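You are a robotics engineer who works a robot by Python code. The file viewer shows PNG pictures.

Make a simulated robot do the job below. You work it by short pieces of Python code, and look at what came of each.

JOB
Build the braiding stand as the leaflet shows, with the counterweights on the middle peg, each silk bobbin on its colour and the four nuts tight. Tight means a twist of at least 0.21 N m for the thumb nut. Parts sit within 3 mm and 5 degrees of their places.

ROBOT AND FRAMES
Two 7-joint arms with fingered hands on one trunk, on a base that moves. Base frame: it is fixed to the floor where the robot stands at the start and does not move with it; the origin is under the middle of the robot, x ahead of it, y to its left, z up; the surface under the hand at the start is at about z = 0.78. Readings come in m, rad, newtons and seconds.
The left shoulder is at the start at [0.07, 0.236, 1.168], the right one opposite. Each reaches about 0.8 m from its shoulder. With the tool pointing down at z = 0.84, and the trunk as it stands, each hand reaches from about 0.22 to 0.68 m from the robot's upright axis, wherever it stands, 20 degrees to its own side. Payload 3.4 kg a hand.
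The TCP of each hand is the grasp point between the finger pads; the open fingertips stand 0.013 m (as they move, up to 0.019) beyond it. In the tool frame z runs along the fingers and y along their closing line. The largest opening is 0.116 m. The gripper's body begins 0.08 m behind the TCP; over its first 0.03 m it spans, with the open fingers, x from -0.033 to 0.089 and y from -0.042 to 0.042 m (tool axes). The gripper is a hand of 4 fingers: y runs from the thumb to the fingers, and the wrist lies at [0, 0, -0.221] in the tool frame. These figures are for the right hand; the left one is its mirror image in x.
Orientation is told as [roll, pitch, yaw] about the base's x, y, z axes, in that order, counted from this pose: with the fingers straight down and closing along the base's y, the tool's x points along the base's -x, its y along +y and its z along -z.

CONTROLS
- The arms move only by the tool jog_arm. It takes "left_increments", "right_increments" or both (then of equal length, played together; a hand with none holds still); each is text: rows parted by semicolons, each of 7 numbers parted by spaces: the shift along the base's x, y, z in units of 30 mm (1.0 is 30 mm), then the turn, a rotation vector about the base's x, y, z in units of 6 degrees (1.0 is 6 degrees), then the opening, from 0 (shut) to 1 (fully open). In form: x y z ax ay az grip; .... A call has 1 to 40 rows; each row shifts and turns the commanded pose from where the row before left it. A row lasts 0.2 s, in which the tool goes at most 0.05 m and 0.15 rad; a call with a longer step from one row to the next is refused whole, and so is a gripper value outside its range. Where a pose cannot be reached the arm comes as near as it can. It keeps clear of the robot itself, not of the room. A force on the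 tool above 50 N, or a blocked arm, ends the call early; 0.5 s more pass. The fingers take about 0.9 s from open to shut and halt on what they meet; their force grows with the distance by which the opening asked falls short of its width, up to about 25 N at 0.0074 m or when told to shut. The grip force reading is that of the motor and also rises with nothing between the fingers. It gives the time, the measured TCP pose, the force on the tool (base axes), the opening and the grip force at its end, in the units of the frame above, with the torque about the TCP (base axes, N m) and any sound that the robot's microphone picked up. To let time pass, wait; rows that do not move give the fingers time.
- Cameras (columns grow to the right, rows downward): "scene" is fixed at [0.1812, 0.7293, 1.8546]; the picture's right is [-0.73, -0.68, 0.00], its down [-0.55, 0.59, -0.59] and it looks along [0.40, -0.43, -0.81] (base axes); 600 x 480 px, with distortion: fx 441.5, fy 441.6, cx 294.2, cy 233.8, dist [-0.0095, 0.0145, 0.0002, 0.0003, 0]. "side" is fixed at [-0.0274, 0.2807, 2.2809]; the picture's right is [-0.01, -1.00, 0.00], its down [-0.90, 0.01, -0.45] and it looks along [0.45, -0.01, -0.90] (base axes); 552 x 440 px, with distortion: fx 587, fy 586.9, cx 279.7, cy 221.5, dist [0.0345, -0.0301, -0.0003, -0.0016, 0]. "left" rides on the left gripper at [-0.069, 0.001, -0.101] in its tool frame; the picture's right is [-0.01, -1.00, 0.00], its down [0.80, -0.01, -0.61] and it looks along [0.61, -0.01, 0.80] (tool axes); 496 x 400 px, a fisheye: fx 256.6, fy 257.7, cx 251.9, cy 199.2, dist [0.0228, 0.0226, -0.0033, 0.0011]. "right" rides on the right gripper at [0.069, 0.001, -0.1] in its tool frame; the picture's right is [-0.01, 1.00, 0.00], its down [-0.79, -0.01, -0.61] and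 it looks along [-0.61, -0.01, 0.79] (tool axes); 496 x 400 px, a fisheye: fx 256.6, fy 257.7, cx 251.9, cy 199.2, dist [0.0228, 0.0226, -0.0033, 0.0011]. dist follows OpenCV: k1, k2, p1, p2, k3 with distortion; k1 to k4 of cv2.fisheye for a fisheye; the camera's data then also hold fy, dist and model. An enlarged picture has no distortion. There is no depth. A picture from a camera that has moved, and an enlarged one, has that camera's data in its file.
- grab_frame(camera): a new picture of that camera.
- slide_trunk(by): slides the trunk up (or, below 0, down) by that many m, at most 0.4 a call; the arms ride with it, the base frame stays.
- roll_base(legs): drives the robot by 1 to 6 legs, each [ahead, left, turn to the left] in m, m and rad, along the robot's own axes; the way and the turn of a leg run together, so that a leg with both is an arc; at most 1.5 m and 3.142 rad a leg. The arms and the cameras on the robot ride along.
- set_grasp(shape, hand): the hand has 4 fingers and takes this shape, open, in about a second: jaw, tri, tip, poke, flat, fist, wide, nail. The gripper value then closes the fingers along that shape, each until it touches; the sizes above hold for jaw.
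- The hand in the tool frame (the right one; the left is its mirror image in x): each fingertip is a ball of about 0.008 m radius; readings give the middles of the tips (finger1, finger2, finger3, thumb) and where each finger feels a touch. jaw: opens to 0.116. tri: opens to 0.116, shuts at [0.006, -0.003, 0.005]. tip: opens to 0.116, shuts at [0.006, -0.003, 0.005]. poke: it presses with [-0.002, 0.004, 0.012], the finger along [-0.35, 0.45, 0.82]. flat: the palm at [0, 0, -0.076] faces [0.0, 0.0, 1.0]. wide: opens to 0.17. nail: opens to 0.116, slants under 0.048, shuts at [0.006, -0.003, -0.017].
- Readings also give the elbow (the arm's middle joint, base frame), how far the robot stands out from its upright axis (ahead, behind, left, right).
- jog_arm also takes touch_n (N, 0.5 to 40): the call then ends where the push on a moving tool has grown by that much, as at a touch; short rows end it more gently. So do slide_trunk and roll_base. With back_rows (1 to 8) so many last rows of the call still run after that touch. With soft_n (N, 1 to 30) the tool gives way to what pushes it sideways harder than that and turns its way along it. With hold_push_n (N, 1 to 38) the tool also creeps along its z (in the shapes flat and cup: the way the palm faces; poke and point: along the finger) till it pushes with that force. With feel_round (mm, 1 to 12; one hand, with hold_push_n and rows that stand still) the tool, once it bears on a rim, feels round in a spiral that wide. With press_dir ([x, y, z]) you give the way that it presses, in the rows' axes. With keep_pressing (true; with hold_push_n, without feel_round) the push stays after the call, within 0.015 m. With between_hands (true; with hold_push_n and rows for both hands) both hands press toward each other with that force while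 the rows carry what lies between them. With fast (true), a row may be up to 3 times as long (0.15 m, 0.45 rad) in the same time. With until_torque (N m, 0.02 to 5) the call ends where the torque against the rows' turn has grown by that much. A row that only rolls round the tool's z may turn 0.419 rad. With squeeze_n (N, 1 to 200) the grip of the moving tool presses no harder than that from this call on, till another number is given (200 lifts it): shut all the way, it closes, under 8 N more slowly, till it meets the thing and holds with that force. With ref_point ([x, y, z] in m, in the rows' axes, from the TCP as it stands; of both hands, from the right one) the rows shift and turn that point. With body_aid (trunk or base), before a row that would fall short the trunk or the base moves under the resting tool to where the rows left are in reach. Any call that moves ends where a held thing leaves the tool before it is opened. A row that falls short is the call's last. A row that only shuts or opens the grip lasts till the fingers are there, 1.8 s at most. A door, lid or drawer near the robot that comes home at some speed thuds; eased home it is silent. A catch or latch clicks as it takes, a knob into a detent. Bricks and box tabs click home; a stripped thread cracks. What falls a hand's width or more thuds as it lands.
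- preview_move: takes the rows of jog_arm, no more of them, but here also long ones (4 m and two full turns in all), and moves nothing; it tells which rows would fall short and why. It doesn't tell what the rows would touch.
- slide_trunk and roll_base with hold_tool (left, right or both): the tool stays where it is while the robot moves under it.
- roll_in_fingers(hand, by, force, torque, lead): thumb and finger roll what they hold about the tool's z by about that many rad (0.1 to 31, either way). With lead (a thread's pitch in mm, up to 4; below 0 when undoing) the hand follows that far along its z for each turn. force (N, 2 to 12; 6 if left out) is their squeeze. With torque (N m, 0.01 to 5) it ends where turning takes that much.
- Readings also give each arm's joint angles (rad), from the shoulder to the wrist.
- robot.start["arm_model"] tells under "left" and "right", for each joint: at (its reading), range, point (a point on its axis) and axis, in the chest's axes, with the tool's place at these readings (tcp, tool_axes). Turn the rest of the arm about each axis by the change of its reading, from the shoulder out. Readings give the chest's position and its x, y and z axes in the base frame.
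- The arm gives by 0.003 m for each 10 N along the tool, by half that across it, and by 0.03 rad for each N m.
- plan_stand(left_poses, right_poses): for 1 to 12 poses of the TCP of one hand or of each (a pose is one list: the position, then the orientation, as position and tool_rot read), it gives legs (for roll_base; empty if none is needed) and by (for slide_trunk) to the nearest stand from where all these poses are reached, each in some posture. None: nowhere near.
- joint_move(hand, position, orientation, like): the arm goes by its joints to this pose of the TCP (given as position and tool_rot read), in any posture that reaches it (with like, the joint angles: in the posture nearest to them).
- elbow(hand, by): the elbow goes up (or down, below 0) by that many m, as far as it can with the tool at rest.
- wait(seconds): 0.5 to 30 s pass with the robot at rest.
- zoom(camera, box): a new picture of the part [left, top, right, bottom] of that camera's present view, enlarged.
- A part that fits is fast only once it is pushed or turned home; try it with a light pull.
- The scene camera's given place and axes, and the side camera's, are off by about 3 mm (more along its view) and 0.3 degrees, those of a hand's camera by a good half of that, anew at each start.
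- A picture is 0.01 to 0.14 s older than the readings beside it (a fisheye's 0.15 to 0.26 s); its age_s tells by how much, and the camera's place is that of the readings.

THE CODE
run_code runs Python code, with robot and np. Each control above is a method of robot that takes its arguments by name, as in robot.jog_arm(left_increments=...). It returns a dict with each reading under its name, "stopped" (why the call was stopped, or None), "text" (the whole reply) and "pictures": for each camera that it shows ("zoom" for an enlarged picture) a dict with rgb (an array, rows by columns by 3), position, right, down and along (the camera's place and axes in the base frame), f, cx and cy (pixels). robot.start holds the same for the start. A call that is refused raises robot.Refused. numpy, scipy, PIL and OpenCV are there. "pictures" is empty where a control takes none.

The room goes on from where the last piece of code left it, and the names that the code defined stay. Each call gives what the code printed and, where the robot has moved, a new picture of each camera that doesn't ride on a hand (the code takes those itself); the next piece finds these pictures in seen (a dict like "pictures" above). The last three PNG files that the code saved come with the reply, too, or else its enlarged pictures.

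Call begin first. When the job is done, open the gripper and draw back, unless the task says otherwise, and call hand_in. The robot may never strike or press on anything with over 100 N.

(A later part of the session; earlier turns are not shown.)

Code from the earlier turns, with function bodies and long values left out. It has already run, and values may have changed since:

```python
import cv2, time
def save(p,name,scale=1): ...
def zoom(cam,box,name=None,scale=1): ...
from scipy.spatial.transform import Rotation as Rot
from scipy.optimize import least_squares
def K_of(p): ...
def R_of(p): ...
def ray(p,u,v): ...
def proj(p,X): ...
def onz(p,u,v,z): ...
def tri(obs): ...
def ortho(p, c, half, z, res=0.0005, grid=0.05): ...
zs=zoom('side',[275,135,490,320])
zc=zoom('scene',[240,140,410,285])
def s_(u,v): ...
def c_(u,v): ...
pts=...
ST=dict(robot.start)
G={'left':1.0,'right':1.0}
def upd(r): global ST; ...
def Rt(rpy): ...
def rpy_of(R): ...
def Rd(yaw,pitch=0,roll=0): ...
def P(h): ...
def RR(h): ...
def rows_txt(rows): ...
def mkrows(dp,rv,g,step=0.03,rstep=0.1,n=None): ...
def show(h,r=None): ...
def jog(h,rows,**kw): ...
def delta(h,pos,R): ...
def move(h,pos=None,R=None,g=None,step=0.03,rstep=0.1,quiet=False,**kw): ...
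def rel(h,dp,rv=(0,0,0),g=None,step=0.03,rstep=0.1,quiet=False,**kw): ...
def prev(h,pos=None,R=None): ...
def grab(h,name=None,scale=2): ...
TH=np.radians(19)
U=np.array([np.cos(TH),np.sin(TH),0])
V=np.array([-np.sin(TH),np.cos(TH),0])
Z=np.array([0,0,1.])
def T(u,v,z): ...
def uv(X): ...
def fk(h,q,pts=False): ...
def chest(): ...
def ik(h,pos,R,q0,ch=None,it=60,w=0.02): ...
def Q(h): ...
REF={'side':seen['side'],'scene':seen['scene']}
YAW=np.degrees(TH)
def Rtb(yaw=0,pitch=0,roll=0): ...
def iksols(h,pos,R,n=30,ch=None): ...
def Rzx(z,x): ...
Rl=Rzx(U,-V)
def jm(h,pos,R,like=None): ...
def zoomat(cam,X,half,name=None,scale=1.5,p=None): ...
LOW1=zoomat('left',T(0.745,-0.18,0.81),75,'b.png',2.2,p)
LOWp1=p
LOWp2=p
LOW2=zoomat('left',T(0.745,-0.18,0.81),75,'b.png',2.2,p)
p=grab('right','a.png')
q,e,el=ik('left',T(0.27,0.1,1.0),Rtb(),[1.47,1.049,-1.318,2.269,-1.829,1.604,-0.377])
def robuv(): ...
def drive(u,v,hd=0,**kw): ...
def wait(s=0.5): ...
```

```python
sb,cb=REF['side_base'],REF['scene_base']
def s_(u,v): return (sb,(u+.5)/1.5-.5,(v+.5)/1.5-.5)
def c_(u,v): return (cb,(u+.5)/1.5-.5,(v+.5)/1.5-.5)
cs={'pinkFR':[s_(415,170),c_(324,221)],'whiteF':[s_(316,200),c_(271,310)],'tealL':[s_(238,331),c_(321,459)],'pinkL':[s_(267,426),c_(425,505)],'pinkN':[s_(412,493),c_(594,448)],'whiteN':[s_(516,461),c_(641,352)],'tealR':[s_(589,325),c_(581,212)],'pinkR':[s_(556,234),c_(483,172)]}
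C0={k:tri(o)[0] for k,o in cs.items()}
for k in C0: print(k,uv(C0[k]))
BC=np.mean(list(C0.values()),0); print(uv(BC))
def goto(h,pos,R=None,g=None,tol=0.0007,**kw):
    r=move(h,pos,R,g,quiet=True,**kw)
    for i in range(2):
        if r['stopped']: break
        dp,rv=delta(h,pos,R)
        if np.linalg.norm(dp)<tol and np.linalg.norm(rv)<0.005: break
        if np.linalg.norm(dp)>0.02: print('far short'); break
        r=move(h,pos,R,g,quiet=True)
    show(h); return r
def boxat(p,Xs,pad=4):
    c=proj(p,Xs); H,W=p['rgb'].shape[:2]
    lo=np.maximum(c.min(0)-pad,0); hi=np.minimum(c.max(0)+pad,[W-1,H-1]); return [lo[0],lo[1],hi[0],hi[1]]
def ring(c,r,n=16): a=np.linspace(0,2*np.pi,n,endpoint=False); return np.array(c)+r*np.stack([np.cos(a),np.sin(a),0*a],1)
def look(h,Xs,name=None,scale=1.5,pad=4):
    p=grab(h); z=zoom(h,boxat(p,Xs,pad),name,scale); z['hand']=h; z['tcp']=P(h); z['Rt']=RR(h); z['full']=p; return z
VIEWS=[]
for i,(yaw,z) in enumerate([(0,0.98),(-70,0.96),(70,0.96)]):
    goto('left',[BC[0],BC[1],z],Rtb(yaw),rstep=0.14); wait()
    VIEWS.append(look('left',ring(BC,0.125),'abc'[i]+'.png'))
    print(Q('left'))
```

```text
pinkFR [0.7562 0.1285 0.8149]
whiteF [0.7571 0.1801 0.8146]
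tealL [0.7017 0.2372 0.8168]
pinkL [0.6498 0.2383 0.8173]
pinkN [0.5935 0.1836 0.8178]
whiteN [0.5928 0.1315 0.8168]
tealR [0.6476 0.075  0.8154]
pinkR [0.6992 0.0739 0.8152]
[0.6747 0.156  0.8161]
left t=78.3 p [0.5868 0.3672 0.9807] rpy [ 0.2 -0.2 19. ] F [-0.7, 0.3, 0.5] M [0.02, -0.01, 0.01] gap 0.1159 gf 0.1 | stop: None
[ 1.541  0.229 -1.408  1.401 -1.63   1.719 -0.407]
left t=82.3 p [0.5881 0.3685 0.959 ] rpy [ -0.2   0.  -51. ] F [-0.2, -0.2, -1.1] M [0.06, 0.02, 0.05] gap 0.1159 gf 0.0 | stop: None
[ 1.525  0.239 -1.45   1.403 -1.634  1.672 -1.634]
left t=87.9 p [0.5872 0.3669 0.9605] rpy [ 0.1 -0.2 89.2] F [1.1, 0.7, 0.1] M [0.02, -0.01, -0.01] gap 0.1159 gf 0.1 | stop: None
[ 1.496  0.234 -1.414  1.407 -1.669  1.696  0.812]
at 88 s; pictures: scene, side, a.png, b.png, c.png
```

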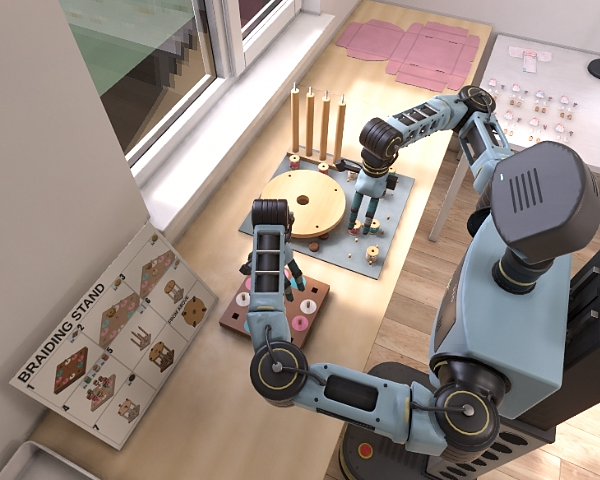

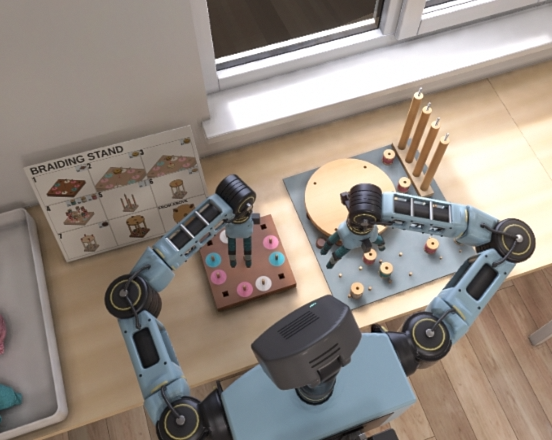

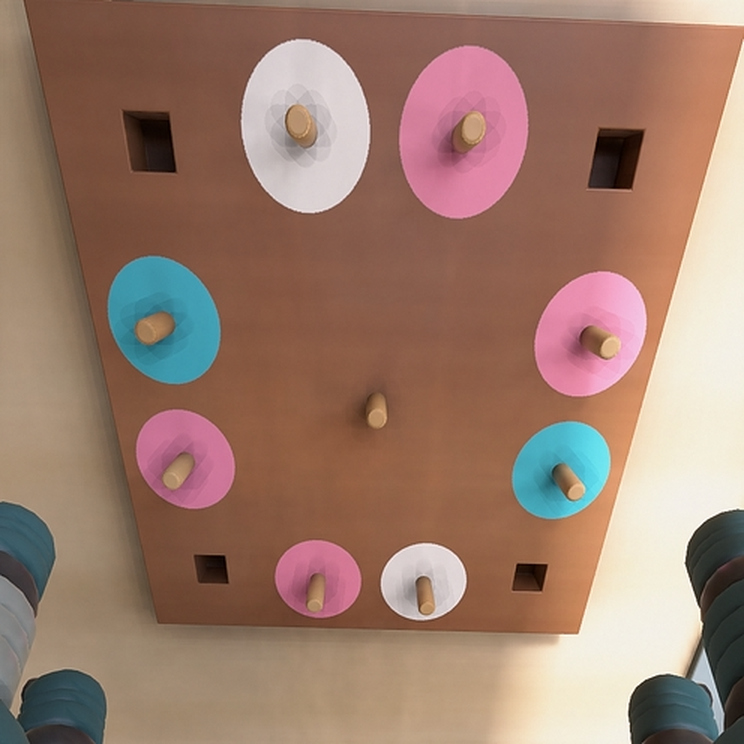

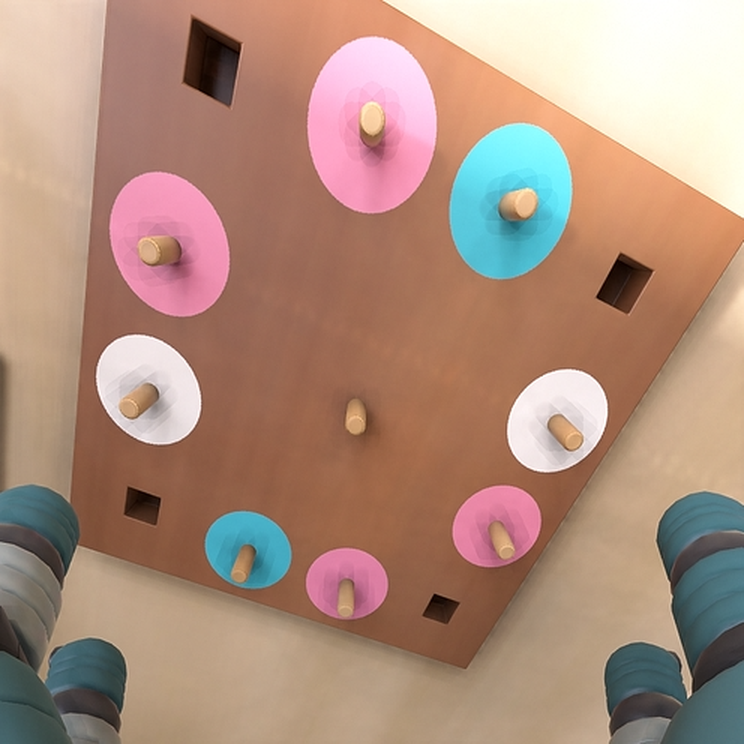

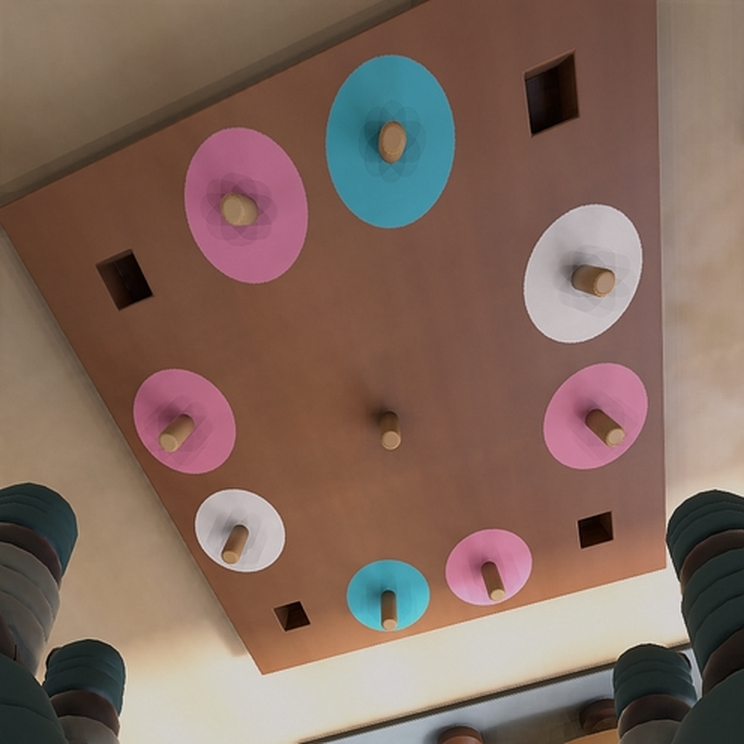

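```python
def yawto(h,yaw,cur,pos=None):
    # turn about the vertical by the given way (table-frame degrees)
    d=np.radians(yaw-cur)
    dp=np.zeros(3) if pos is None else np.array(pos)-P(h)
    return rel(h,dp,Z*d,rstep=0.14,quiet=True)
cur=70
for yaw,off,z in [(130,(0,0),0.94),(185,(-0.02,0),0.97),(100,(0.0,0.03),1.02),(20,(0.03,0),0.93),(-40,(0,-0.03),1.02),(-110,(0,0),0.94),(0,(0,0),0.95)]:
    pos=np.array([BC[0],BC[1],z])+T(*off,0)
    yawto('left',yaw,cur,pos); cur=yaw; wait(); show('left')
    VIEWS.append(look('left',ring(BC,0.125)))
move('left',T(0.55,0.42,1.0),Rtb())
cur=180
for i,(yaw,off,z) in enumerate([(180,(0,0),0.98),(240,(0,0),0.95),(295,(0,0),0.97),(200,(0.03,0),0.93),(120,(0,0.02),1.02),(60,(0,0),0.94),(5,(-0.02,0),0.97),(90,(0,-0.02),0.99),(150,(0,0),0.94),(180,(0,0),1.0)]):
    pos=np.array([BC[0],BC[1],z])+T(*off,0)
    yawto('right',yaw,cur,pos); cur=yaw; wait(); show('right')
    VIEWS.append(look('right',ring(BC,0.125),'a.png' if i==0 else None))
```

```text
left t=90.9 p [0.5878 0.3676 0.9383] rpy [ -0.1  -0.3 149. ] F [-0.3, 0.8, -0.5] M [-0.01, -0.01, 0.01] gap 0.1159 gf 0.1 | stop: None
left t=93.2 p [0.5673 0.3602 0.9697] rpy [  -0.3    0.1 -156.1] F [0.0, 0.6, -0.9] M [0.0, -0.03, -0.02] gap 0.1159 gf 0.2 | stop: None
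left t=96.4 p [0.5772 0.3969 1.0212] rpy [ -0.2  -0.1 119.1] F [0.6, -0.1, 0.6] M [-0.01, -0.02, -0.04] gap 0.1159 gf 0.1 | stop: None
left t=99.5 p [0.615  0.3753 0.9305] rpy [ 0.1  0.3 38.8] F [0.9, 0.3, 0.5] M [0.0, 0.03, 0.0] gap 0.1159 gf 0.1 | stop: None
left t=102.0 p [0.5962 0.3398 1.0197] rpy [  0.1   0.2 -20.9] F [-0.2, 0.1, -0.1] M [0.01, 0.01, -0.04] gap 0.1159 gf 0.1 | stop: None
left t=104.9 p [0.5884 0.3663 0.9386] rpy [ -0.3   0.4 -91. ] F [-0.4, 0.3, -0.1] M [0.01, 0.03, 0.01] gap 0.1159 gf 0.1 | stop: None
left t=108.6 p [0.5873 0.3674 0.95  ] rpy [-0.1  0.5 18.7] F [-1.3, 0.2, 0.3] M [-0.02, 0.0, -0.02] gap 0.1159 gf 0.1 | stop: None
left t=111.9 p [0.3817 0.5762 1.0009] rpy [-0.1 -0.4 19.2] F [-0.8, -0.1, 0.3] M [0.01, 0.0, -0.01] gap 0.1159 gf 0.0 | stop: None
right t=115.1 p [0.5856 0.3669 0.981 ] rpy [   0.3    0.1 -160.8] F [0.6, 0.5, 0.4] M [-0.03, 0.02, -0.02] gap 0.1158 gf 0.0 | stop: None
right t=117.8 p [0.5885 0.3677 0.9498] rpy [   0.2   -0.2 -101.2] F [-0.6, 0.4, 0.2] M [0.01, -0.01, -0.01] gap 0.1158 gf 0.1 | stop: None
right t=121.1 p [0.5867 0.3661 0.9693] rpy [ -0.1   0.1 -46.2] F [-0.7, 0.5, -0.5] M [-0.01, 0.02, -0.01] gap 0.1158 gf 0.1 | stop: None
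right t=124.5 p [0.6154 0.3775 0.9281] rpy [   0.2    0.1 -140.8] F [0.4, 0.2, -0.2] M [-0.03, 0.01, 0.0] gap 0.1158 gf 0.0 | stop: None
right t=127.4 p [0.58   0.3865 1.0211] rpy [  0.3   0.3 139.2] F [0.7, 0.2, 0.0] M [-0.06, 0.01, 0.0] gap 0.1158 gf 0.1 | stop: None
right t=130.1 p [0.5898 0.3658 0.9408] rpy [ 0.3  0.3 79.1] F [-0.4, -0.3, -1.0] M [-0.05, 0.0, -0.03] gap 0.1158 gf 0.1 | stop: None
right t=132.5 p [0.5656 0.3615 0.97  ] rpy [ 0.2  0.1 24.2] F [-0.7, -0.3, -0.4] M [-0.01, 0.01, 0.01] gap 0.1158 gf 0.0 | stop: None
right t=135.6 p [0.5959 0.3486 0.9909] rpy [  0.3   0.1 109.1] F [0.5, 0.3, -0.1] M [-0.01, -0.02, 0.01] gap 0.1158 gf 0.1 | stop: None
right t=138.3 p [0.5855 0.3678 0.9377] rpy [  0.3   0.2 169. ] F [0.2, 0.3, -0.2] M [-0.01, 0.02, -0.03] gap 0.1158 gf 0.1 | stop: None
right t=140.2 p [0.5872 0.3661 1.003 ] rpy [   0.3    0.1 -160.7] F [0.0, 0.0, 0.0] M [-0.01, -0.02, -0.02] gap 0.1158 gf 0.1 | stop: None
at 140 s; pictures: scene, side, a.png
```

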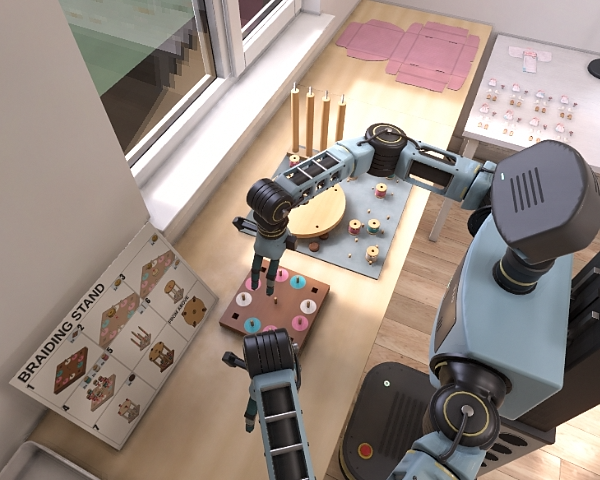

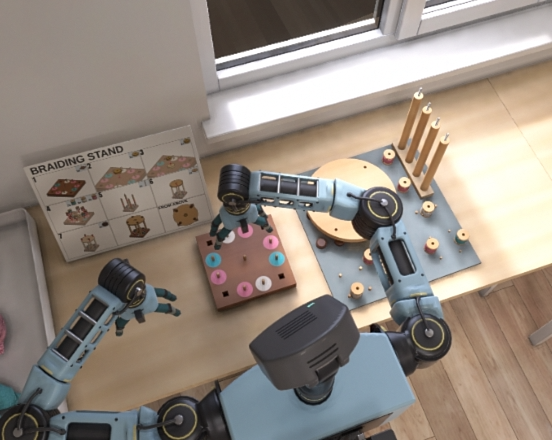

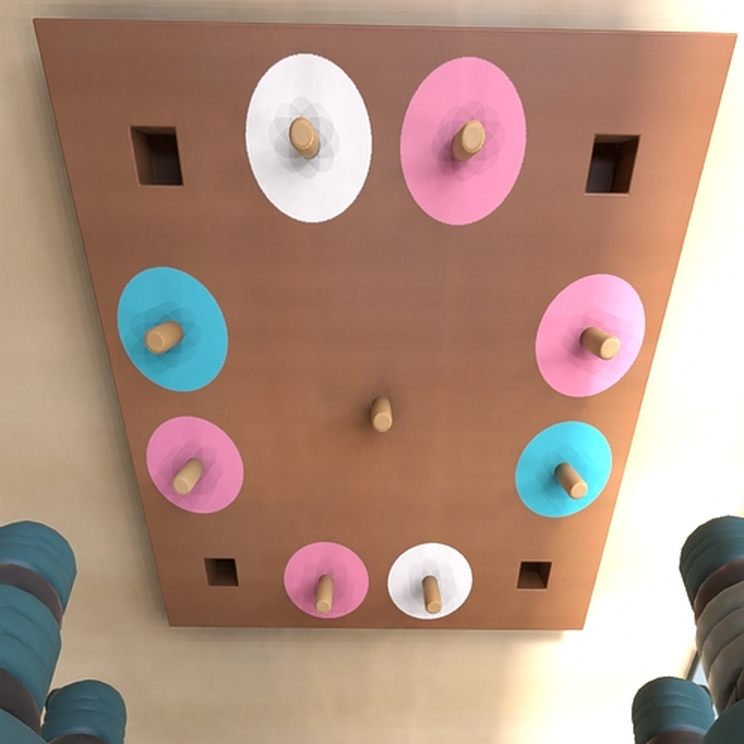

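```python
from scipy.ndimage import map_coordinates, gaussian_filter1d
def samp(p,X):
    c=proj(p,X.reshape(-1,3)); H,W=p['rgb'].shape[:2]
    ok=(c[:,0]>0)&(c[:,0]<W-1)&(c[:,1]>0)&(c[:,1]<H-1)
    v=np.stack([map_coordinates(p['rgb'][...,k].astype(float),[c[:,1],c[:,0]],order=1,mode='nearest') for k in range(3)],1)
    return v.reshape(X.shape[:-1]+(3,)),ok.reshape(X.shape[:-1])
def fitcirc(p,c,r,win=0.006,wts=None,sign=0,n=90,fixr=False,angs=None,ming=0.0,ret=False):
    c=np.array(c,float); a=np.linspace(0,2*np.pi,n,endpoint=False) if angs is None else np.array(angs)
    D=np.stack([np.cos(a),np.sin(a),0*a],1)
    for it,w in enumerate([win,max(win/2.5,0.0008),max(win/5,0.0007)]):
        rs=np.linspace(r-w,r+w,61); X=c+D[:,None,:]*rs[None,:,None]
        v,ok=samp(p,X); g=gaussian_filter1d(v,max(1,0.00025/(rs[1]-rs[0])),axis=1,order=1,mode='nearest')/(rs[1]-rs[0])*0.001
        if wts is None: s=np.linalg.norm(g,axis=2)
        else:
            s=g@np.array(wts,float); s=np.abs(s) if sign==0 else s*sign
        k=s[:,2:-2].argmax(1)+2; i=np.arange(len(a)); y0,y1,y2=s[i,k-1],s[i,k],s[i,k+1]
        off=np.clip(0.5*(y0-y2)/np.minimum(y0-2*y1+y2,-1e-9),-1,1); re=rs[k]+off*(rs[1]-rs[0])
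        good=ok.all(1)&(y1>max(ming,0.25*np.median(y1)))
        if good.sum()<12: return None
        E=(c+D*re[:,None])[good,:2]
        f=lambda x:np.hypot(E[:,0]-x[0],E[:,1]-x[1])-(r if fixr else x[2])
        so=least_squares(f,[c[0],c[1],r],loss='cauchy',f_scale=0.00025,x_scale=0.001)
        c[:2]=so.x[:2]; r=r if fixr else so.x[2]
    inl=np.abs(f(so.x))<0.0004
    out=(c,r,inl.sum()/len(a))
    return out+(E,inl) if ret else out
names=list(C0); ZB=0.8145
sb['hand']='side'; cb['hand']='scene'
ALLV=VIEWS+[sb,cb]
OBS=[]
for vi,p in enumerate(ALLV):
    cc=[]
    for ki,k in enumerate(names):
        o=fitcirc(p,[C0[k][0],C0[k][1],ZB],0.0215,0.008,[0,0,1],-1)
        if o and o[2]>0.7: OBS.append((vi,ki,proj(p,o[0])[0],o[1])); cc.append(o)
    print(vi,p['hand'],len(cc),np.round(np.mean([o[1] for o in cc]),5),uv(np.mean([o[0] for o in cc],0)))
def corr(p,x):
    # x: shift (camera axes) and turn (camera axes)
    q=dict(p); Rc=R_of(p).T; q['position']=p['position']+Rc@x[:3]; Rn=Rc@Rot.from_rotvec(x[3:]).as_matrix()
    q['right'],q['down'],q['along']=Rn.T; return q
CAMS=['left','right','side','scene']
def vnoise(p,y):
    q=dict(p); Rm=Rot.from_rotvec(y[3:]).as_matrix(); t=p['tcp']
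    q['position']=t+y[:3]+Rm@(p['position']-t)
    for k in('right','down','along'): q[k]=Rm@p[k]
    return q
nv=len(VIEWS)
def resid(x):
    m=x[:24].reshape(4,6); XY=x[24:40].reshape(8,2); zb=x[40]; vn=x[41:].reshape(nv,6)
    cams=[corr(p,m[CAMS.index(p['hand'])]) for p in ALLV]
    cams=[vnoise(c,vn[i]) if i<nv else c for i,c in enumerate(cams)]
    out=[(proj(cams[vi],[XY[ki,0],XY[ki,1],zb])[0]-px)/0.3 for vi,ki,px,_ in OBS]
    pri=m/np.array([[.002]*3+[.003]*3]*2+[[.003,.003,.006]+[.005]*3]*2)
    return np.r_[np.concatenate(out),pri.ravel(),(vn/np.array([.0004]*3+[.002]*3)).ravel()]
x0=np.r_[np.zeros(24),np.array([C0[k][:2] for k in names]).ravel(),ZB,np.zeros(nv*6)]
so=least_squares(resid,x0,x_scale=0.001)
x=so.x; print('rms px',np.sqrt(np.mean((so.fun[:2*len(OBS)]*0.3)**2)))
print(x[:24].reshape(4,6)*1000); print(x[40]); print(np.std(x[41:].reshape(nv,6),0)*1000)
cov=np.linalg.inv(so.jac.T@so.jac); print(np.sqrt(np.diag(cov))[:41]*1000)
for k,xy in zip(names,x[24:40].reshape(8,2)): print(k,uv(xy))
```

```text
0 left 8 0.02091 [0.6851 0.1538 0.8145]
1 left 7 0.02078 [0.6869 0.1391 0.8145]
2 left 8 0.02081 [0.683  0.1578 0.8145]
3 left 8 0.02073 [0.6791 0.1563 0.8145]
4 left 8 0.02081 [0.6777 0.1516 0.8145]
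5 left 8 0.02084 [0.681  0.1568 0.8145]
6 left 7 0.02066 [0.6973 0.1527 0.8145]
7 left 7 0.0208 [0.6876 0.1396 0.8145]
8 left 8 0.02083 [0.6814 0.1508 0.8145]
9 left 6 0.02081 [0.7022 0.1372 0.8145]
10 right 8 0.02068 [0.6823 0.1524 0.8145]
11 right 8 0.02065 [0.6834 0.1544 0.8145]
12 right 7 0.02072 [0.6938 0.1499 0.8145]
13 right 8 0.02059 [0.6826 0.1546 0.8145]
14 right 8 0.02074 [0.6809 0.154  0.8145]
15 right 8 0.02054 [0.6809 0.1549 0.8145]
16 right 8 0.02069 [0.6802 0.1548 0.8145]
17 right 8 0.02068 [0.6808 0.1528 0.8145]
18 right 8 0.02056 [0.683  0.1532 0.8145]
19 right 8 0.0207 [0.6823 0.1538 0.8145]
20 side 8 0.0211 [0.6777 0.1552 0.8145]
21 scene 8 0.021 [0.6731 0.1569 0.8145]
rms px 0.06224475610554491
[[ 0.482   0.9396  2.58   -0.4901  0.9364 -0.8469]
 [-0.6535  0.1158 -0.9564  2.2969  0.3758 -1.4353]
 [-0.0646 -0.4766  1.0955  0.8351  0.1517  0.7297]
 [-0.9183 -0.2887  0.7449  2.1526 -4.228   3.9705]]
0.8091457333126022
[0.347  0.4251 0.3932 1.4712 0.9415 0.6954]
[0.3487 0.9092 1.079  1.2321 1.4719 1.6022 0.3589 0.9023 1.0827 1.238  1.4932 1.5949 2.6166 2.6226 3.4533 1.6512 1.6329 1.9456 2.261  2.289  2.5305 1.9126
 1.8939 1.9236 0.2582 0.2048 0.2414 0.2185 0.1945 0.2422 0.2015 0.2224 0.2268 0.1839 0.2148 0.2038 0.1959 0.2438 0.2222 0.2342 1.585 ]
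pinkFR [0.7635 0.1264 0.    ]
whiteF [0.7644 0.1783 0.    ]
tealL [0.7093 0.2355 0.    ]
pinkL [0.6574 0.2365 0.    ]
pinkN [0.6004 0.1814 0.    ]
whiteN [0.5995 0.1294 0.    ]
tealR [0.6544 0.0725 0.    ]
pinkR [0.7063 0.0716 0.    ]
at 140 s; pictures: none, as the robot has not moved
```

```python
XY=x[24:40].reshape(8,2); BC=np.r_[XY.mean(0),x[40]]; print(uv(BC))
def touch(h,d,maxd,n=3,step=0.004,**kw):
    d=np.array(d,float); d/=np.linalg.norm(d)
    rows=mkrows(d*maxd,[0,0,0],G[h],step)[:40]
    r=jog(h,rows,touch_n=n,**kw); show(h); return r
def tipsw(h):
    return P(h)+np.array(ST[h+'_fingertips'])@RR(h).T
tp=BC+T(0,-0.043,0)
move('right',[tp[0],tp[1],0.88],Rtb(180),g=0.0); jog('right',[[0,0,0,0,0,0,0]])
goto('right',[tp[0],tp[1],0.835],Rtb(180))
touch('right',-Z,0.025,2.5,0.002); wait(1); show('right'); print(tipsw('right'))
rel('right',Z*0.002); wait(1); show('right'); print(tipsw('right'))
```

```text
[0.6819 0.154  0.8091]
right t=141.7 p [0.6104 0.3291 0.8784] rpy [  -0.1   -0.3 -161.3] F [0.6, -0.2, 0.0] M [0.02, 0.01, 0.0] gap 0.0839 gf 0.1 | stop: None
right t=146.7 p [0.609  0.3273 0.8351] rpy [  -0.1    0.1 -160.8] F [0.4, 0.2, -0.1] M [0.01, 0.02, 0.01] gap 0.0 gf 25.1 | stop: None
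right t=149.0 p [0.6095 0.3285 0.8232] rpy [  -0.2   -0.1 -160.8] F [-0.6, 0.4, 0.0] M [-0.01, -0.02, 0.0] gap 0.0 gf 25.1 | stop: stopped in row 9 (right hand): the force on the tool changed by as much as was asked; the commanded pose now lies on the row's line, as far along as the tool got
right t=150.0 p [0.6095 0.3284 0.8233] rpy [  -0.2   -0.1 -160.8] F [-0.2, -0.2, -0.4] M [0.03, -0.01, 0.0] gap 0.0 gf 25.0 | stop: None
[[0.6296 0.3294 0.8179]
 [0.5938 0.316  0.8198]
 [0.5899 0.3261 0.8194]
 [0.6258 0.3371 0.8192]]
right t=150.4 p [0.6094 0.3281 0.824 ] rpy [  -0.2   -0.1 -160.8] F [0.4, 0.2, -0.9] M [0.01, 0.03, 0.0] gap 0.0 gf 25.1 | stop: None
right t=151.4 p [0.6095 0.3281 0.8241] rpy [  -0.2   -0.1 -160.8] F [-0.1, -0.9, -0.6] M [0.01, 0.01, 0.01] gap 0.0 gf 24.8 | stop: None
[[0.6296 0.3291 0.8187]
 [0.5938 0.3157 0.8206]
 [0.5899 0.3258 0.8202]
 [0.6258 0.3368 0.82  ]]
at 151 s; pictures: scene, side
```

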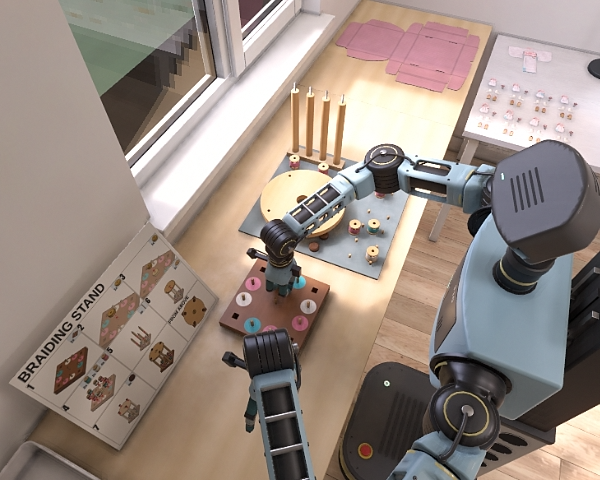

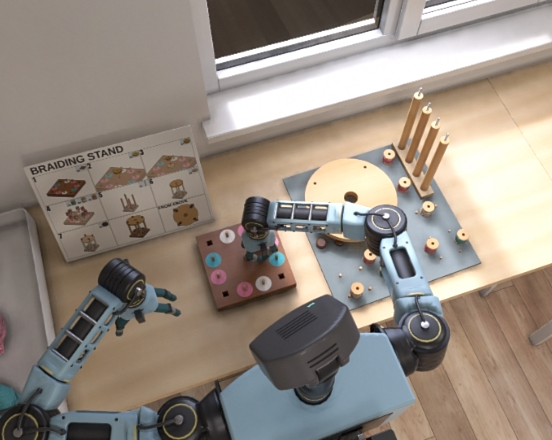

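```python
for i in range(8):
    r=jog('right',[[0,0,-0.001/0.03,0,0,0,0]]+[[0]*7]*4)
    print(P('right'),r['right_contact_force'],np.array(r['right_fingertips'])[:,2],[k for k in r if 'touch' in k and r[k]])
    if r['right_contact_force'][2]>5: break
print(r['text'])
```

```text
[0.6095 0.3281 0.8241] [0.1, -0.5, 0.6] [0.0054 0.0035 0.0039 0.0041] []
[0.61   0.3275 0.8218] [-0.4, 0.2, 1.1] [0.0054 0.0035 0.0039 0.0041] []
[0.6099 0.3279 0.8218] [0.7, -0.5, 2.0] [0.0054 0.0035 0.0039 0.0041] []
[0.61   0.3278 0.8217] [-1.2, -0.3, 4.1] [0.0054 0.0035 0.0039 0.0041] []
[0.61   0.3277 0.8215] [-2.4, -1.1, 5.9] [0.0054 0.0035 0.0039 0.0041] []
time: 156.8
left_position: [0.3808, 0.5775, 0.9995]
left_tool_rot: [-0.004, -0.007, 0.335]
left_contact_force: [-0.7, -0.3, -0.5]
left_mean force: [0.1, -0.04, 0.01]
left_moment: [-0.02, 0.01, -0.03]
left_finger_gap: 0.1159
left_grip_force: 0.1
left_shape: jaw
left_fingertips: [[-0.0185, 0.0659, 0.0029], [0.019, 0.0656, 0.005], [0.019, -0.0665, 0.0055], [-0.0183, -0.0666, 0.0039]]
left_joint angles: [1.471, 1.33, -1.265, 2.264, -1.459, 1.738, -0.628]
left_elbow: [0.1153, 0.7237, 1.1704]
right_position: [0.61, 0.3277, 0.8215]
right_tool_rot: [-0.001, 0.003, -2.806]
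right_contact_force: [-2.4, -1.1, 5.9]
right_mean force: [-0.93, -0.85, 6.01]
right_moment: [-0.02, -0.12, 0.0]
right_finger_gap: 0.0
right_grip_force: 24.7
right_shape: jaw
right_fingertips: [[0.0193, 0.0057, 0.0054], [-0.0189, 0.0065, 0.0035], [-0.0193, -0.0043, 0.0039], [0.0183, -0.0028, 0.0041]]
right_joint angles: [1.328, 0.3, -1.621, 1.354, -1.775, 1.398, -0.497]
right_elbow: [0.5318, 0.0383, 1.0986]
right joints allow a turn about the tool's z of: [3.84, -2.443]
trunk travel left (down, up): [-0.674, 0.266]
robot x, y, heading: [0.1248, 0.1984, 0.328]
stands out: [0.595, 0.263, 0.564, 0.353]
chest position: [0.1262, 0.2033, 1.1674]
chest axes: [[0.9454, 0.326, -0.0016], [-0.326, 0.9454, -0.0011], [0.0012, 0.0016, 1.0]]
at 157 s; pictures: scene, side
```

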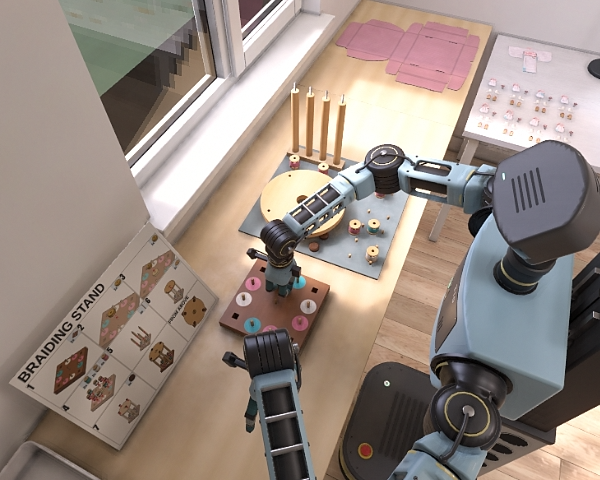

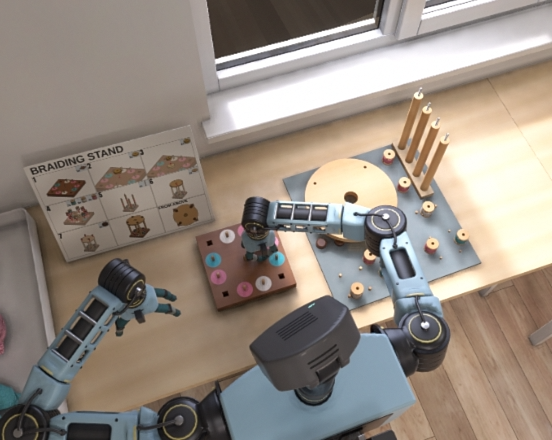

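```python
rel('right',Z*0.05); move('right',[BC[0],BC[1],0.95],Rtb(180),g=1.0)
so=least_squares(lambda x:np.r_[resid(x),(x[40]-0.8095)/0.0003],x,x_scale=0.001); x=so.x
MC=dict(zip(CAMS,x[:24].reshape(4,6))); XY=x[24:40].reshape(8,2); ZB=x[40]; BC=np.r_[XY.mean(0),ZB]
PEG={k:np.r_[xy,ZB] for k,xy in zip(names,XY)}; print({k:v*1000 for k,v in MC.items()},ZB,uv(BC))
def fix(p,cam): 
    q=corr(p,MC[cam]); q['hand']=cam; return q
def look(h,Xs,name=None,scale=1.5,pad=4):
    p=fix(grab(h),h) if h in('left','right') else fix(REF[h],h)
    z=fix(zoom(h,boxat(p,Xs,pad),name,scale),h); z['full']=p
    if h in('left','right'): z['tcp']=P(h); z['Rt']=RR(h)
    return z
def ortho(p,c,half,z,res=0.0005,grid=0.02,label=True):
    # table frame: picture up = +u, picture left = +v ; c in table coordinates
    hx,hy=(half,half) if np.isscalar(half) else half
    xs=np.arange(c[0]+hx,c[0]-hx,-res); ys=np.arange(c[1]+hy,c[1]-hy,-res)
    Y,X=np.meshgrid(ys,xs); W=X.reshape(-1,1)*U+Y.reshape(-1,1)*V+z*Z
    q=proj(p,W).astype(np.float32)
    im=np.ascontiguousarray(cv2.remap(p['rgb'],q[:,0].reshape(X.shape),q[:,1].reshape(X.shape),cv2.INTER_CUBIC))
    if grid:
        gx=np.arange(np.ceil(xs[-1]/grid)*grid,xs[0],grid); gy=np.arange(np.ceil(ys[-1]/grid)*grid,ys[0],grid)
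        for a in gx:
            r=int(round((xs[0]-a)/res)); cv2.putText(im,'%.0f'%(a*1000),(2,r+4),0,0.38,(255,0,0),1)
            for b in gy: cv2.drawMarker(im,(int(round((ys[0]-b)/res)),r),(255,0,0),cv2.MARKER_CROSS,3,1)
        for b in gy: cv2.putText(im,'%.0f'%(b*1000),(int(round((ys[0]-b)/res))-14,12),0,0.38,(255,0,0),1)
    return im
FV=[vnoise(corr(p,MC[p['hand']]),x[41:].reshape(nv,6)[i]) for i,p in enumerate(VIEWS)]
save(ortho(FV[10],uv(BC),0.12,ZB,0.00025,0.02),'a.png')
zs_=fix(zs,'side'); zc_=fix(zc,'scene')
for k,o in pts.items():
    X,rs=tri([(zs_,)+o[0][1:],(zc_,)+o[1][1:]]); print(k,uv(X),rs)
```

```text
right t=157.8 p [0.6076 0.3275 0.8677] rpy [  -0.2    0.1 -160.8] F [0.1, -0.6, 0.0] M [-0.01, 0.01, 0.0] gap 0.0 gf 24.9 | stop: None
right t=159.0 p [0.5972 0.3684 0.9513] rpy [   0.2    0.1 -161.3] F [-0.3, -0.7, 0.5] M [0.03, 0.01, -0.02] gap 0.1158 gf 0.1 | stop: None
{'left': array([ 0.481 ,  1.1186,  2.378 , -0.4977,  0.9373, -0.8484]), 'right': array([-0.6525,  0.2919, -1.1586,  2.2862,  0.3768, -1.4368]), 'side': array([-0.0733, -0.509 ,  1.2348,  0.8914,  0.1405,  0.7326]), 'scene': array([-0.9238, -0.3555,  0.7979,  2.2229, -4.2357,  3.9732])} 0.8094877493933985 [0.6819 0.154  0.8095]
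h1 [ 0.8268 -0.1036  0.8359] [0.0002 0.0002]
h2 [ 0.8281 -0.259   0.8356] [0.0001 0.0001]
h3 [ 0.673  -0.2612  0.8349] [0.0002 0.0002]
h4 [ 0.6712 -0.1057  0.8349] [0.0001 0.0001]
matc [ 0.8974 -0.0326  0.786 ] [0.0004 0.0004]
nut [ 0.6605 -0.0608  0.8016] [0. 0.]
pinkA [ 0.851  -0.3482  0.8253] [0.0003 0.0003]
pinkB [ 0.7491 -0.3508  0.8247] [0.0003 0.0003]
pinkC [ 0.5479 -0.3383  0.8267] [0.0003 0.0003]
pinkD [ 0.5757 -0.1673  0.826 ] [0. 0.]
tealA [ 0.5247 -0.1922  0.8256] [0.0001 0.0001]
whiteA [ 0.4982 -0.0964  0.8254] [0.0001 0.0001]
pin [ 0.5564 -0.0742  0.801 ] [0.0002 0.0002]
peg [0.6545 0.0725 0.8348] [0.0003 0.0003]
at 159 s; pictures: scene, side, a.png
```

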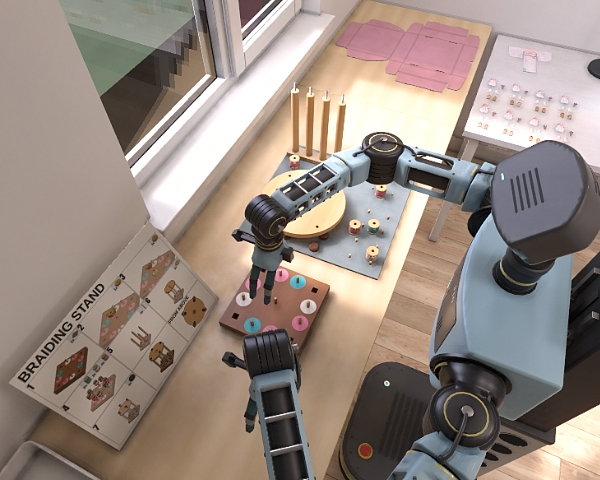

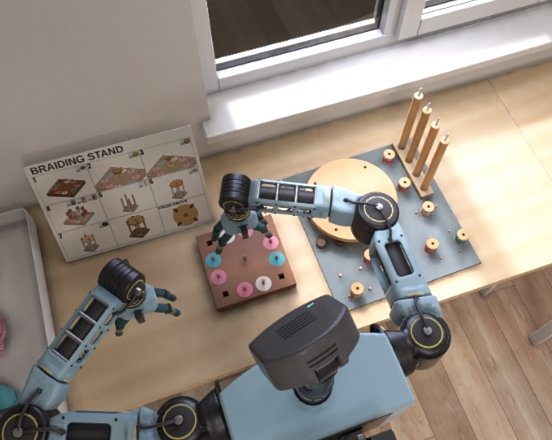

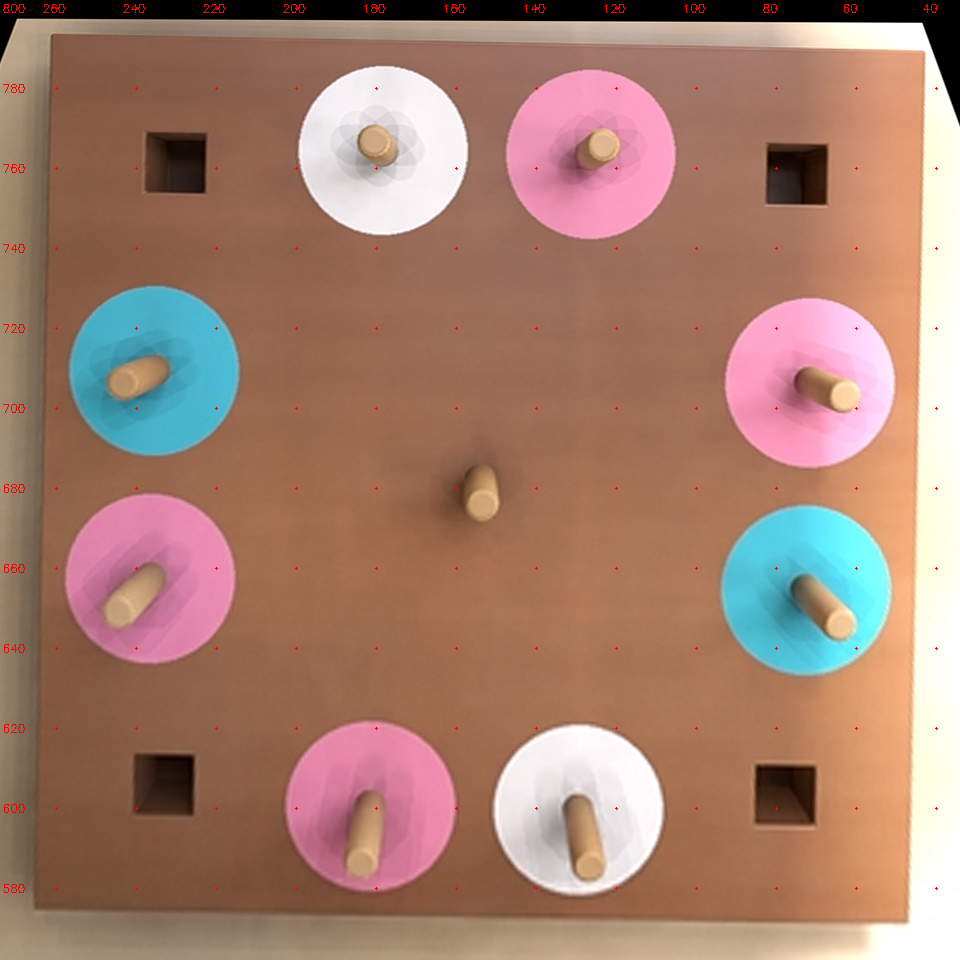

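```python
DC=T(0.7498,-0.1824,0.8352)
for p in (zs_,zc_):
    o=fitcirc(p,DC,0.125,0.004); print('disc',uv(o[0]),o[1:]); o=fitcirc(p,DC,0.018,0.003); print('hole',uv(o[0]),o[1:])
    for k in ['h1','h2','h3','h4']:
        X=tri([(zs_,)+pts[k][0][1:],(zc_,)+pts[k][1][1:]])[0]; o=fitcirc(p,X,0.004,0.002); print(k,uv(o[0]),o[1:])
L1=fix(LOW1,'left'); L2=fix(LOW2,'left')
def hz(p,u,v,X,s=2.2):
    d=ray(p,(u+.5)/s-.5,(v+.5)/s-.5); t=np.linalg.norm((X-p['position'])[:2])/np.linalg.norm(d[:2]); return uv(p['position']+d*t)
e=DC+0.125*(L2['position']-DC)*[1,1,0]/np.linalg.norm((L2['position']-DC)[:2])
print('disc bottom/top',hz(L2,565,400,e),hz(L2,646,400,e))
tb=T(0.5247,-0.1922,0); print('teal: bottom..top',[hz(L2,a,622,tb)[2] for a in (396,405,425,438,552,570,590,600)])
nb=T(0.6605,-0.0608,0); print('nut',[hz(L1,a,190,nb)[2] for a in (443,455,490,508)])
print('batten',hz(L2,455,373,T(0.67,-0.13,0)),hz(L2,455,428,T(0.67,-0.13,0)),hz(L2,465,845,T(0.67,-0.23,0)))
print(tri([(L1,490/2.2,334/2.2),(L2,490/2.2,373/2.2)]))
for a,b in [((555,510),(563,373)),((555,548),(563,428))]: print(uv(tri([(L1,a[0]/2.2,a[1]/2.2),(L2,b[0]/2.2,b[1]/2.2)])[0]))
ra=look('side',[T(0.68,-0.42,0.79),T(0.9,-0.38,0.79),T(0.9,-0.42,1.09),T(0.68,-0.42,1.09)],'a.png',1.6)
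rb=look('scene',[T(0.68,-0.42,0.79),T(0.9,-0.38,0.79),T(0.9,-0.42,1.09),T(0.68,-0.42,1.09)],'b.png',1.6)
```

```text
disc [ 0.7498 -0.1826  0.8352] (np.float64(0.12941875280137818), np.float64(0.9111111111111111))
hole [ 0.7498 -0.1826  0.8352] (np.float64(0.019784364866446764), np.float64(1.0))
h1 [ 0.8265 -0.1039  0.8359] (np.float64(0.004097411669901906), np.float64(1.0))
h2 [ 0.8282 -0.2595  0.8356] (np.float64(0.0040656910957181875), np.float64(1.0))
h3 [ 0.6728 -0.2613  0.8349] (np.float64(0.004088272775004788), np.float64(1.0))
h4 [ 0.6714 -0.1056  0.8349] (np.float64(0.004183500867900177), np.float64(1.0))
disc [ 0.7495 -0.1821  0.8352] (np.float64(0.12932414690127647), np.float64(0.9666666666666667))
hole [ 0.7495 -0.1821  0.8352] (np.float64(0.01989378964632227), np.float64(1.0))
h1 [ 0.8262 -0.1032  0.8359] (np.float64(0.004230727095692403), np.float64(1.0))
h2 [ 0.8278 -0.2588  0.8356] (np.float64(0.0041465896235737655), np.float64(1.0))
h3 [ 0.6725 -0.2608  0.8349] (np.float64(0.004255228552100493), np.float64(1.0))
h4 [ 0.671  -0.1053  0.8349] (np.float64(0.00427622940623096), np.float64(1.0))
disc bottom/top [ 0.6242 -0.1366  0.816 ] [ 0.6242 -0.1365  0.8334]
teal: bottom..top [np.float64(0.7889588279159934), np.float64(0.7904827782881515), np.float64(0.7938695386254419), np.float64(0.7960710836763774), np.float64(0.8153820276894564), np.float64(0.8184319585442198), np.float64(0.8218210373533188), np.float64(0.8235156820335714)]
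nut [np.float64(0.7881026318620334), np.float64(0.7909024253178869), np.float64(0.7990689102057753), np.float64(0.8032690602985659)]
batten [ 0.6699 -0.1281  0.7891] [ 0.6706 -0.1395  0.7887] [ 0.6688 -0.2374  0.7884]
(array([0.7847, 0.1449, 0.7904]), array([0.0003, 0.0003]))
[ 0.6702 -0.128   0.8144]
[ 0.6719 -0.1394  0.8143]
at 159 s; pictures: a.png, b.png
```

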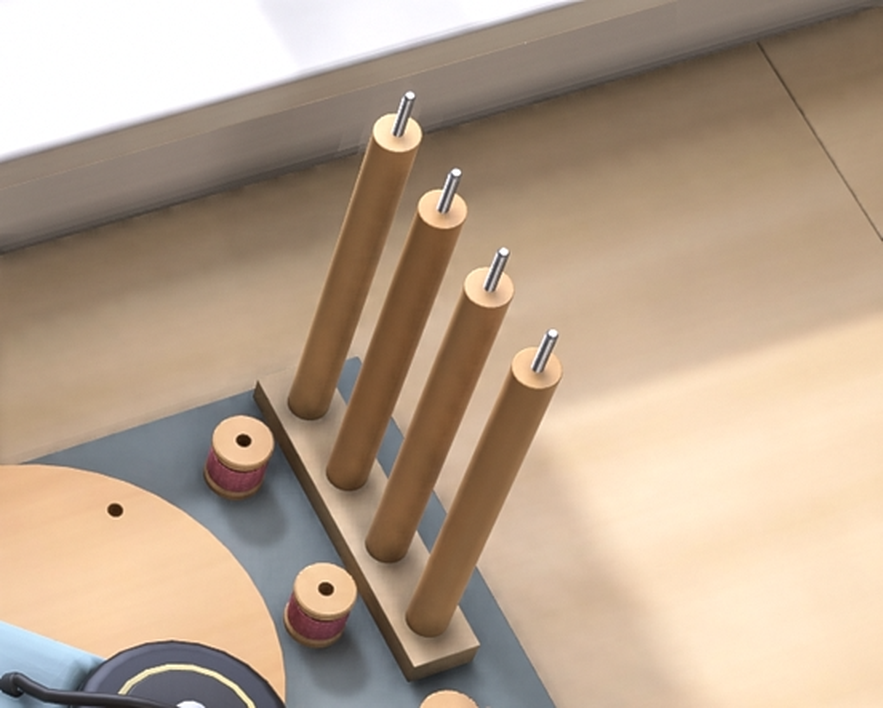

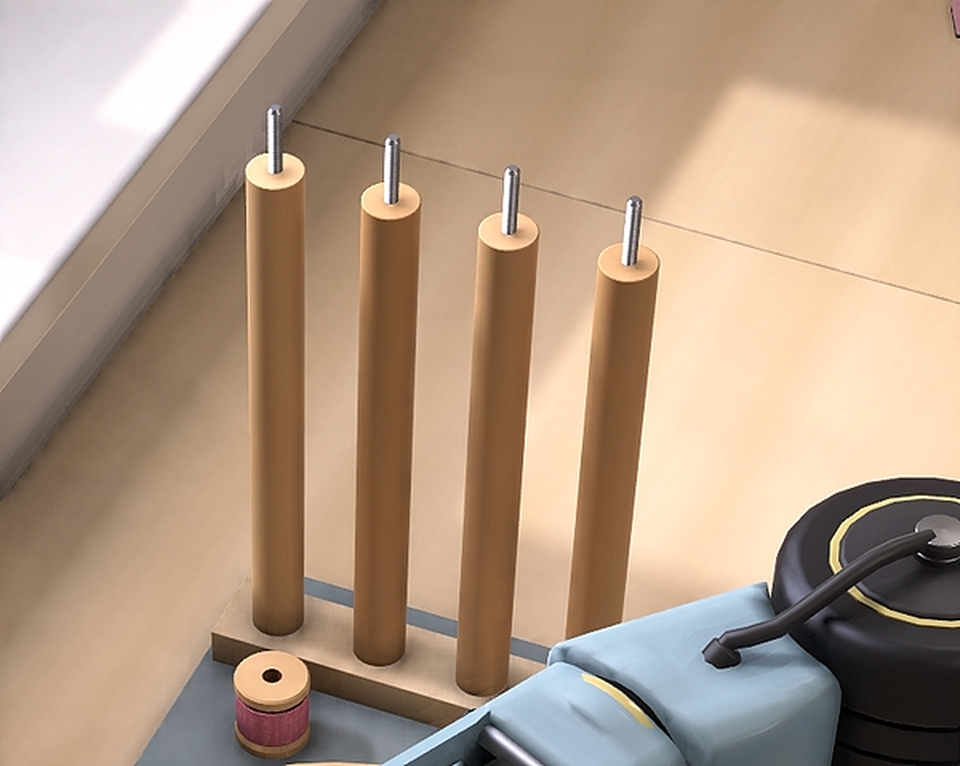

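```python
def px(p,u,v,s=1.6): return (p,(u+.5)/s-.5,(v+.5)/s-.5)
LEG=[]
for a,b,a2,b2 in [((397,133),(275,171),(410,95),(274,107)),((442,209),(391,201),(456,172),(392,137)),((489,287),(508,232),(503,251),(513,168)),((537,368),(629,263),(553,333),(634,199))]:
    X,r_=tri([px(ra,*a),px(rb,*b)]); X2,r2=tri([px(ra,*a2),px(rb,*b2)]); o=fitcirc(ra,X,0.012,0.002)
    print(uv(X),r_,uv(X2),o[1:]); LEG.append(X)
print('rack top',uv(tri([px(ra,258,380),px(rb,213,632)])[0]), uv(onz(*px(ra,418,668),0.81)),uv(onz(*px(ra,478,645),0.81)))
for a in [(308,402),(348,473),(388,545),(428,619)]: print(uv(onz(*px(ra,*a),0.808)))
print(uv(onz(zc_,710/1.8,172/1.8,0.8255)),uv(onz(zc_,932/1.8,169/1.8,0.8255)))
for a in [(205,121),(215,205),(66,260),(25,163),(190,124)]: print(uv(onz(fix(REF['side'],'side'),*a,0.782)))
```

```text
[ 0.8717 -0.4014  1.0456] [0.0001 0.0001] [ 0.8721 -0.4018  1.0745] (np.float64(0.01199303408909747), np.float64(0.9333333333333333))
[ 0.8216 -0.4015  1.0461] [0.0003 0.0003] [ 0.8219 -0.402   1.0748] (np.float64(0.011850176605105442), np.float64(0.9222222222222223))
[ 0.7723 -0.4027  1.0453] [0.0003 0.0003] [ 0.7716 -0.4018  1.0755] (np.float64(0.011803550876178959), np.float64(0.9666666666666667))
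[ 0.7219 -0.4028  1.0458] [0.0003 0.0003] [ 0.7223 -0.4034  1.0743] (np.float64(0.011747692461083354), np.float64(0.9555555555555556))
rack top [ 0.8951 -0.3812  0.8063] [ 0.6943 -0.3832  0.81  ] [ 0.6962 -0.4201  0.81  ]
[ 0.8715 -0.401   0.808 ]
[ 0.8209 -0.402   0.808 ]
[ 0.7709 -0.4026  0.808 ]
[ 0.7209 -0.4026  0.808 ]
[ 0.654  -0.3784  0.8255] [ 0.5437 -0.4292  0.8255]
[1.1784 0.1226 0.782 ]
[0.884  0.1799 0.782 ]
[0.8574 0.6144 0.782 ]
[1.2102 0.6702 0.782 ]
[1.183  0.1696 0.782 ]
at 159 s; pictures: none, as the robot has not moved
```

```python
move('right',T(0.52,0.0,1.0),Rtb(180),g=0.0); jog('right',[[0]*7]); jog('left',[[0]*7]); wait()
p=fix(grab('right'),'right')
def toolview(h,p,xoff,res=0.00025):
    ys=np.arange(-0.07,0.07,res); zs=np.arange(-0.09,0.04,res); Y,Zz=np.meshgrid(ys,zs)
    W=P(h)+np.stack([np.full(Y.size,xoff),Y.ravel(),Zz.ravel()],1)@RR(h).T
    q=proj(p,W).astype(np.float32); im=np.ascontiguousarray(cv2.remap(p['rgb'],q[:,0].reshape(Y.shape),q[:,1].reshape(Y.shape),cv2.INTER_CUBIC))
    for a in np.arange(-0.08,0.04,0.01):
        for b in np.arange(-0.06,0.07,0.01): cv2.drawMarker(im,(int((b-ys[0])/res),int((a-zs[0])/res)),(255,255,0) if abs(a)+abs(b)<1e-6 else (255,0,0),cv2.MARKER_CROSS,4,1)
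    return im
save(p,'a.png',1.5); save(toolview('right',p,0.019),'b.png',1.5)
PHI=30
nR=T(-np.sin(np.radians(PHI)),-np.cos(np.radians(PHI)),0)
def chest_at(u,v,hd,z=1.167):
    return T(u,v,z)+np.array([0.002,0.003,0]),Rot.from_rotvec(Z*(TH+np.radians(hd))).as_matrix()
for (u,v,hd) in [(0.19,-0.12,-15),(0.2,-0.1,-15),(0.2,-0.15,-10)]:
    for h,s,yw in(('right',1,180),('left',-1,0)):
        q,e,el=ik(h,DC+nR*s*0.15+Z*0.0,Rtb(yw-PHI),Q(h),chest_at(u,v,hd)); print(h,np.round(q,2),'%.4f'%e,uv(el))
```

```text
right t=161.2 p [0.4899 0.1668 1.0031] rpy [  -0.2    0.1 -160.8] F [0.1, 0.6, -1.4] M [0.01, 0.01, 0.02] gap 0.0693 gf 0.1 | stop: None
right [ 1.31  0.33 -1.55  1.3  -1.79  1.45 -0.32] 0.0002 [ 0.4307 -0.4902  1.0998]
left [ 1.3   0.49 -1.45  0.96 -1.76  1.43 -1.36] 0.0001 [0.5832 0.1274 1.1035]
right [ 1.31  0.41 -1.55  1.38 -1.79  1.45 -0.33] 0.0001 [ 0.4298 -0.4888  1.1001]
left [ 1.3   0.46 -1.45  0.99 -1.77  1.44 -1.3 ] 0.0001 [0.5937 0.1409 1.1025]
right [ 1.3   0.43 -1.56  1.46 -1.8   1.45 -0.18] 0.0000 [ 0.4593 -0.5239  1.0994]
left [ 1.31  0.42 -1.45  0.93 -1.77  1.44 -1.42] 0.0001 [0.5734 0.1137 1.1031]
at 168 s; pictures: scene, side, a.png, b.png
```

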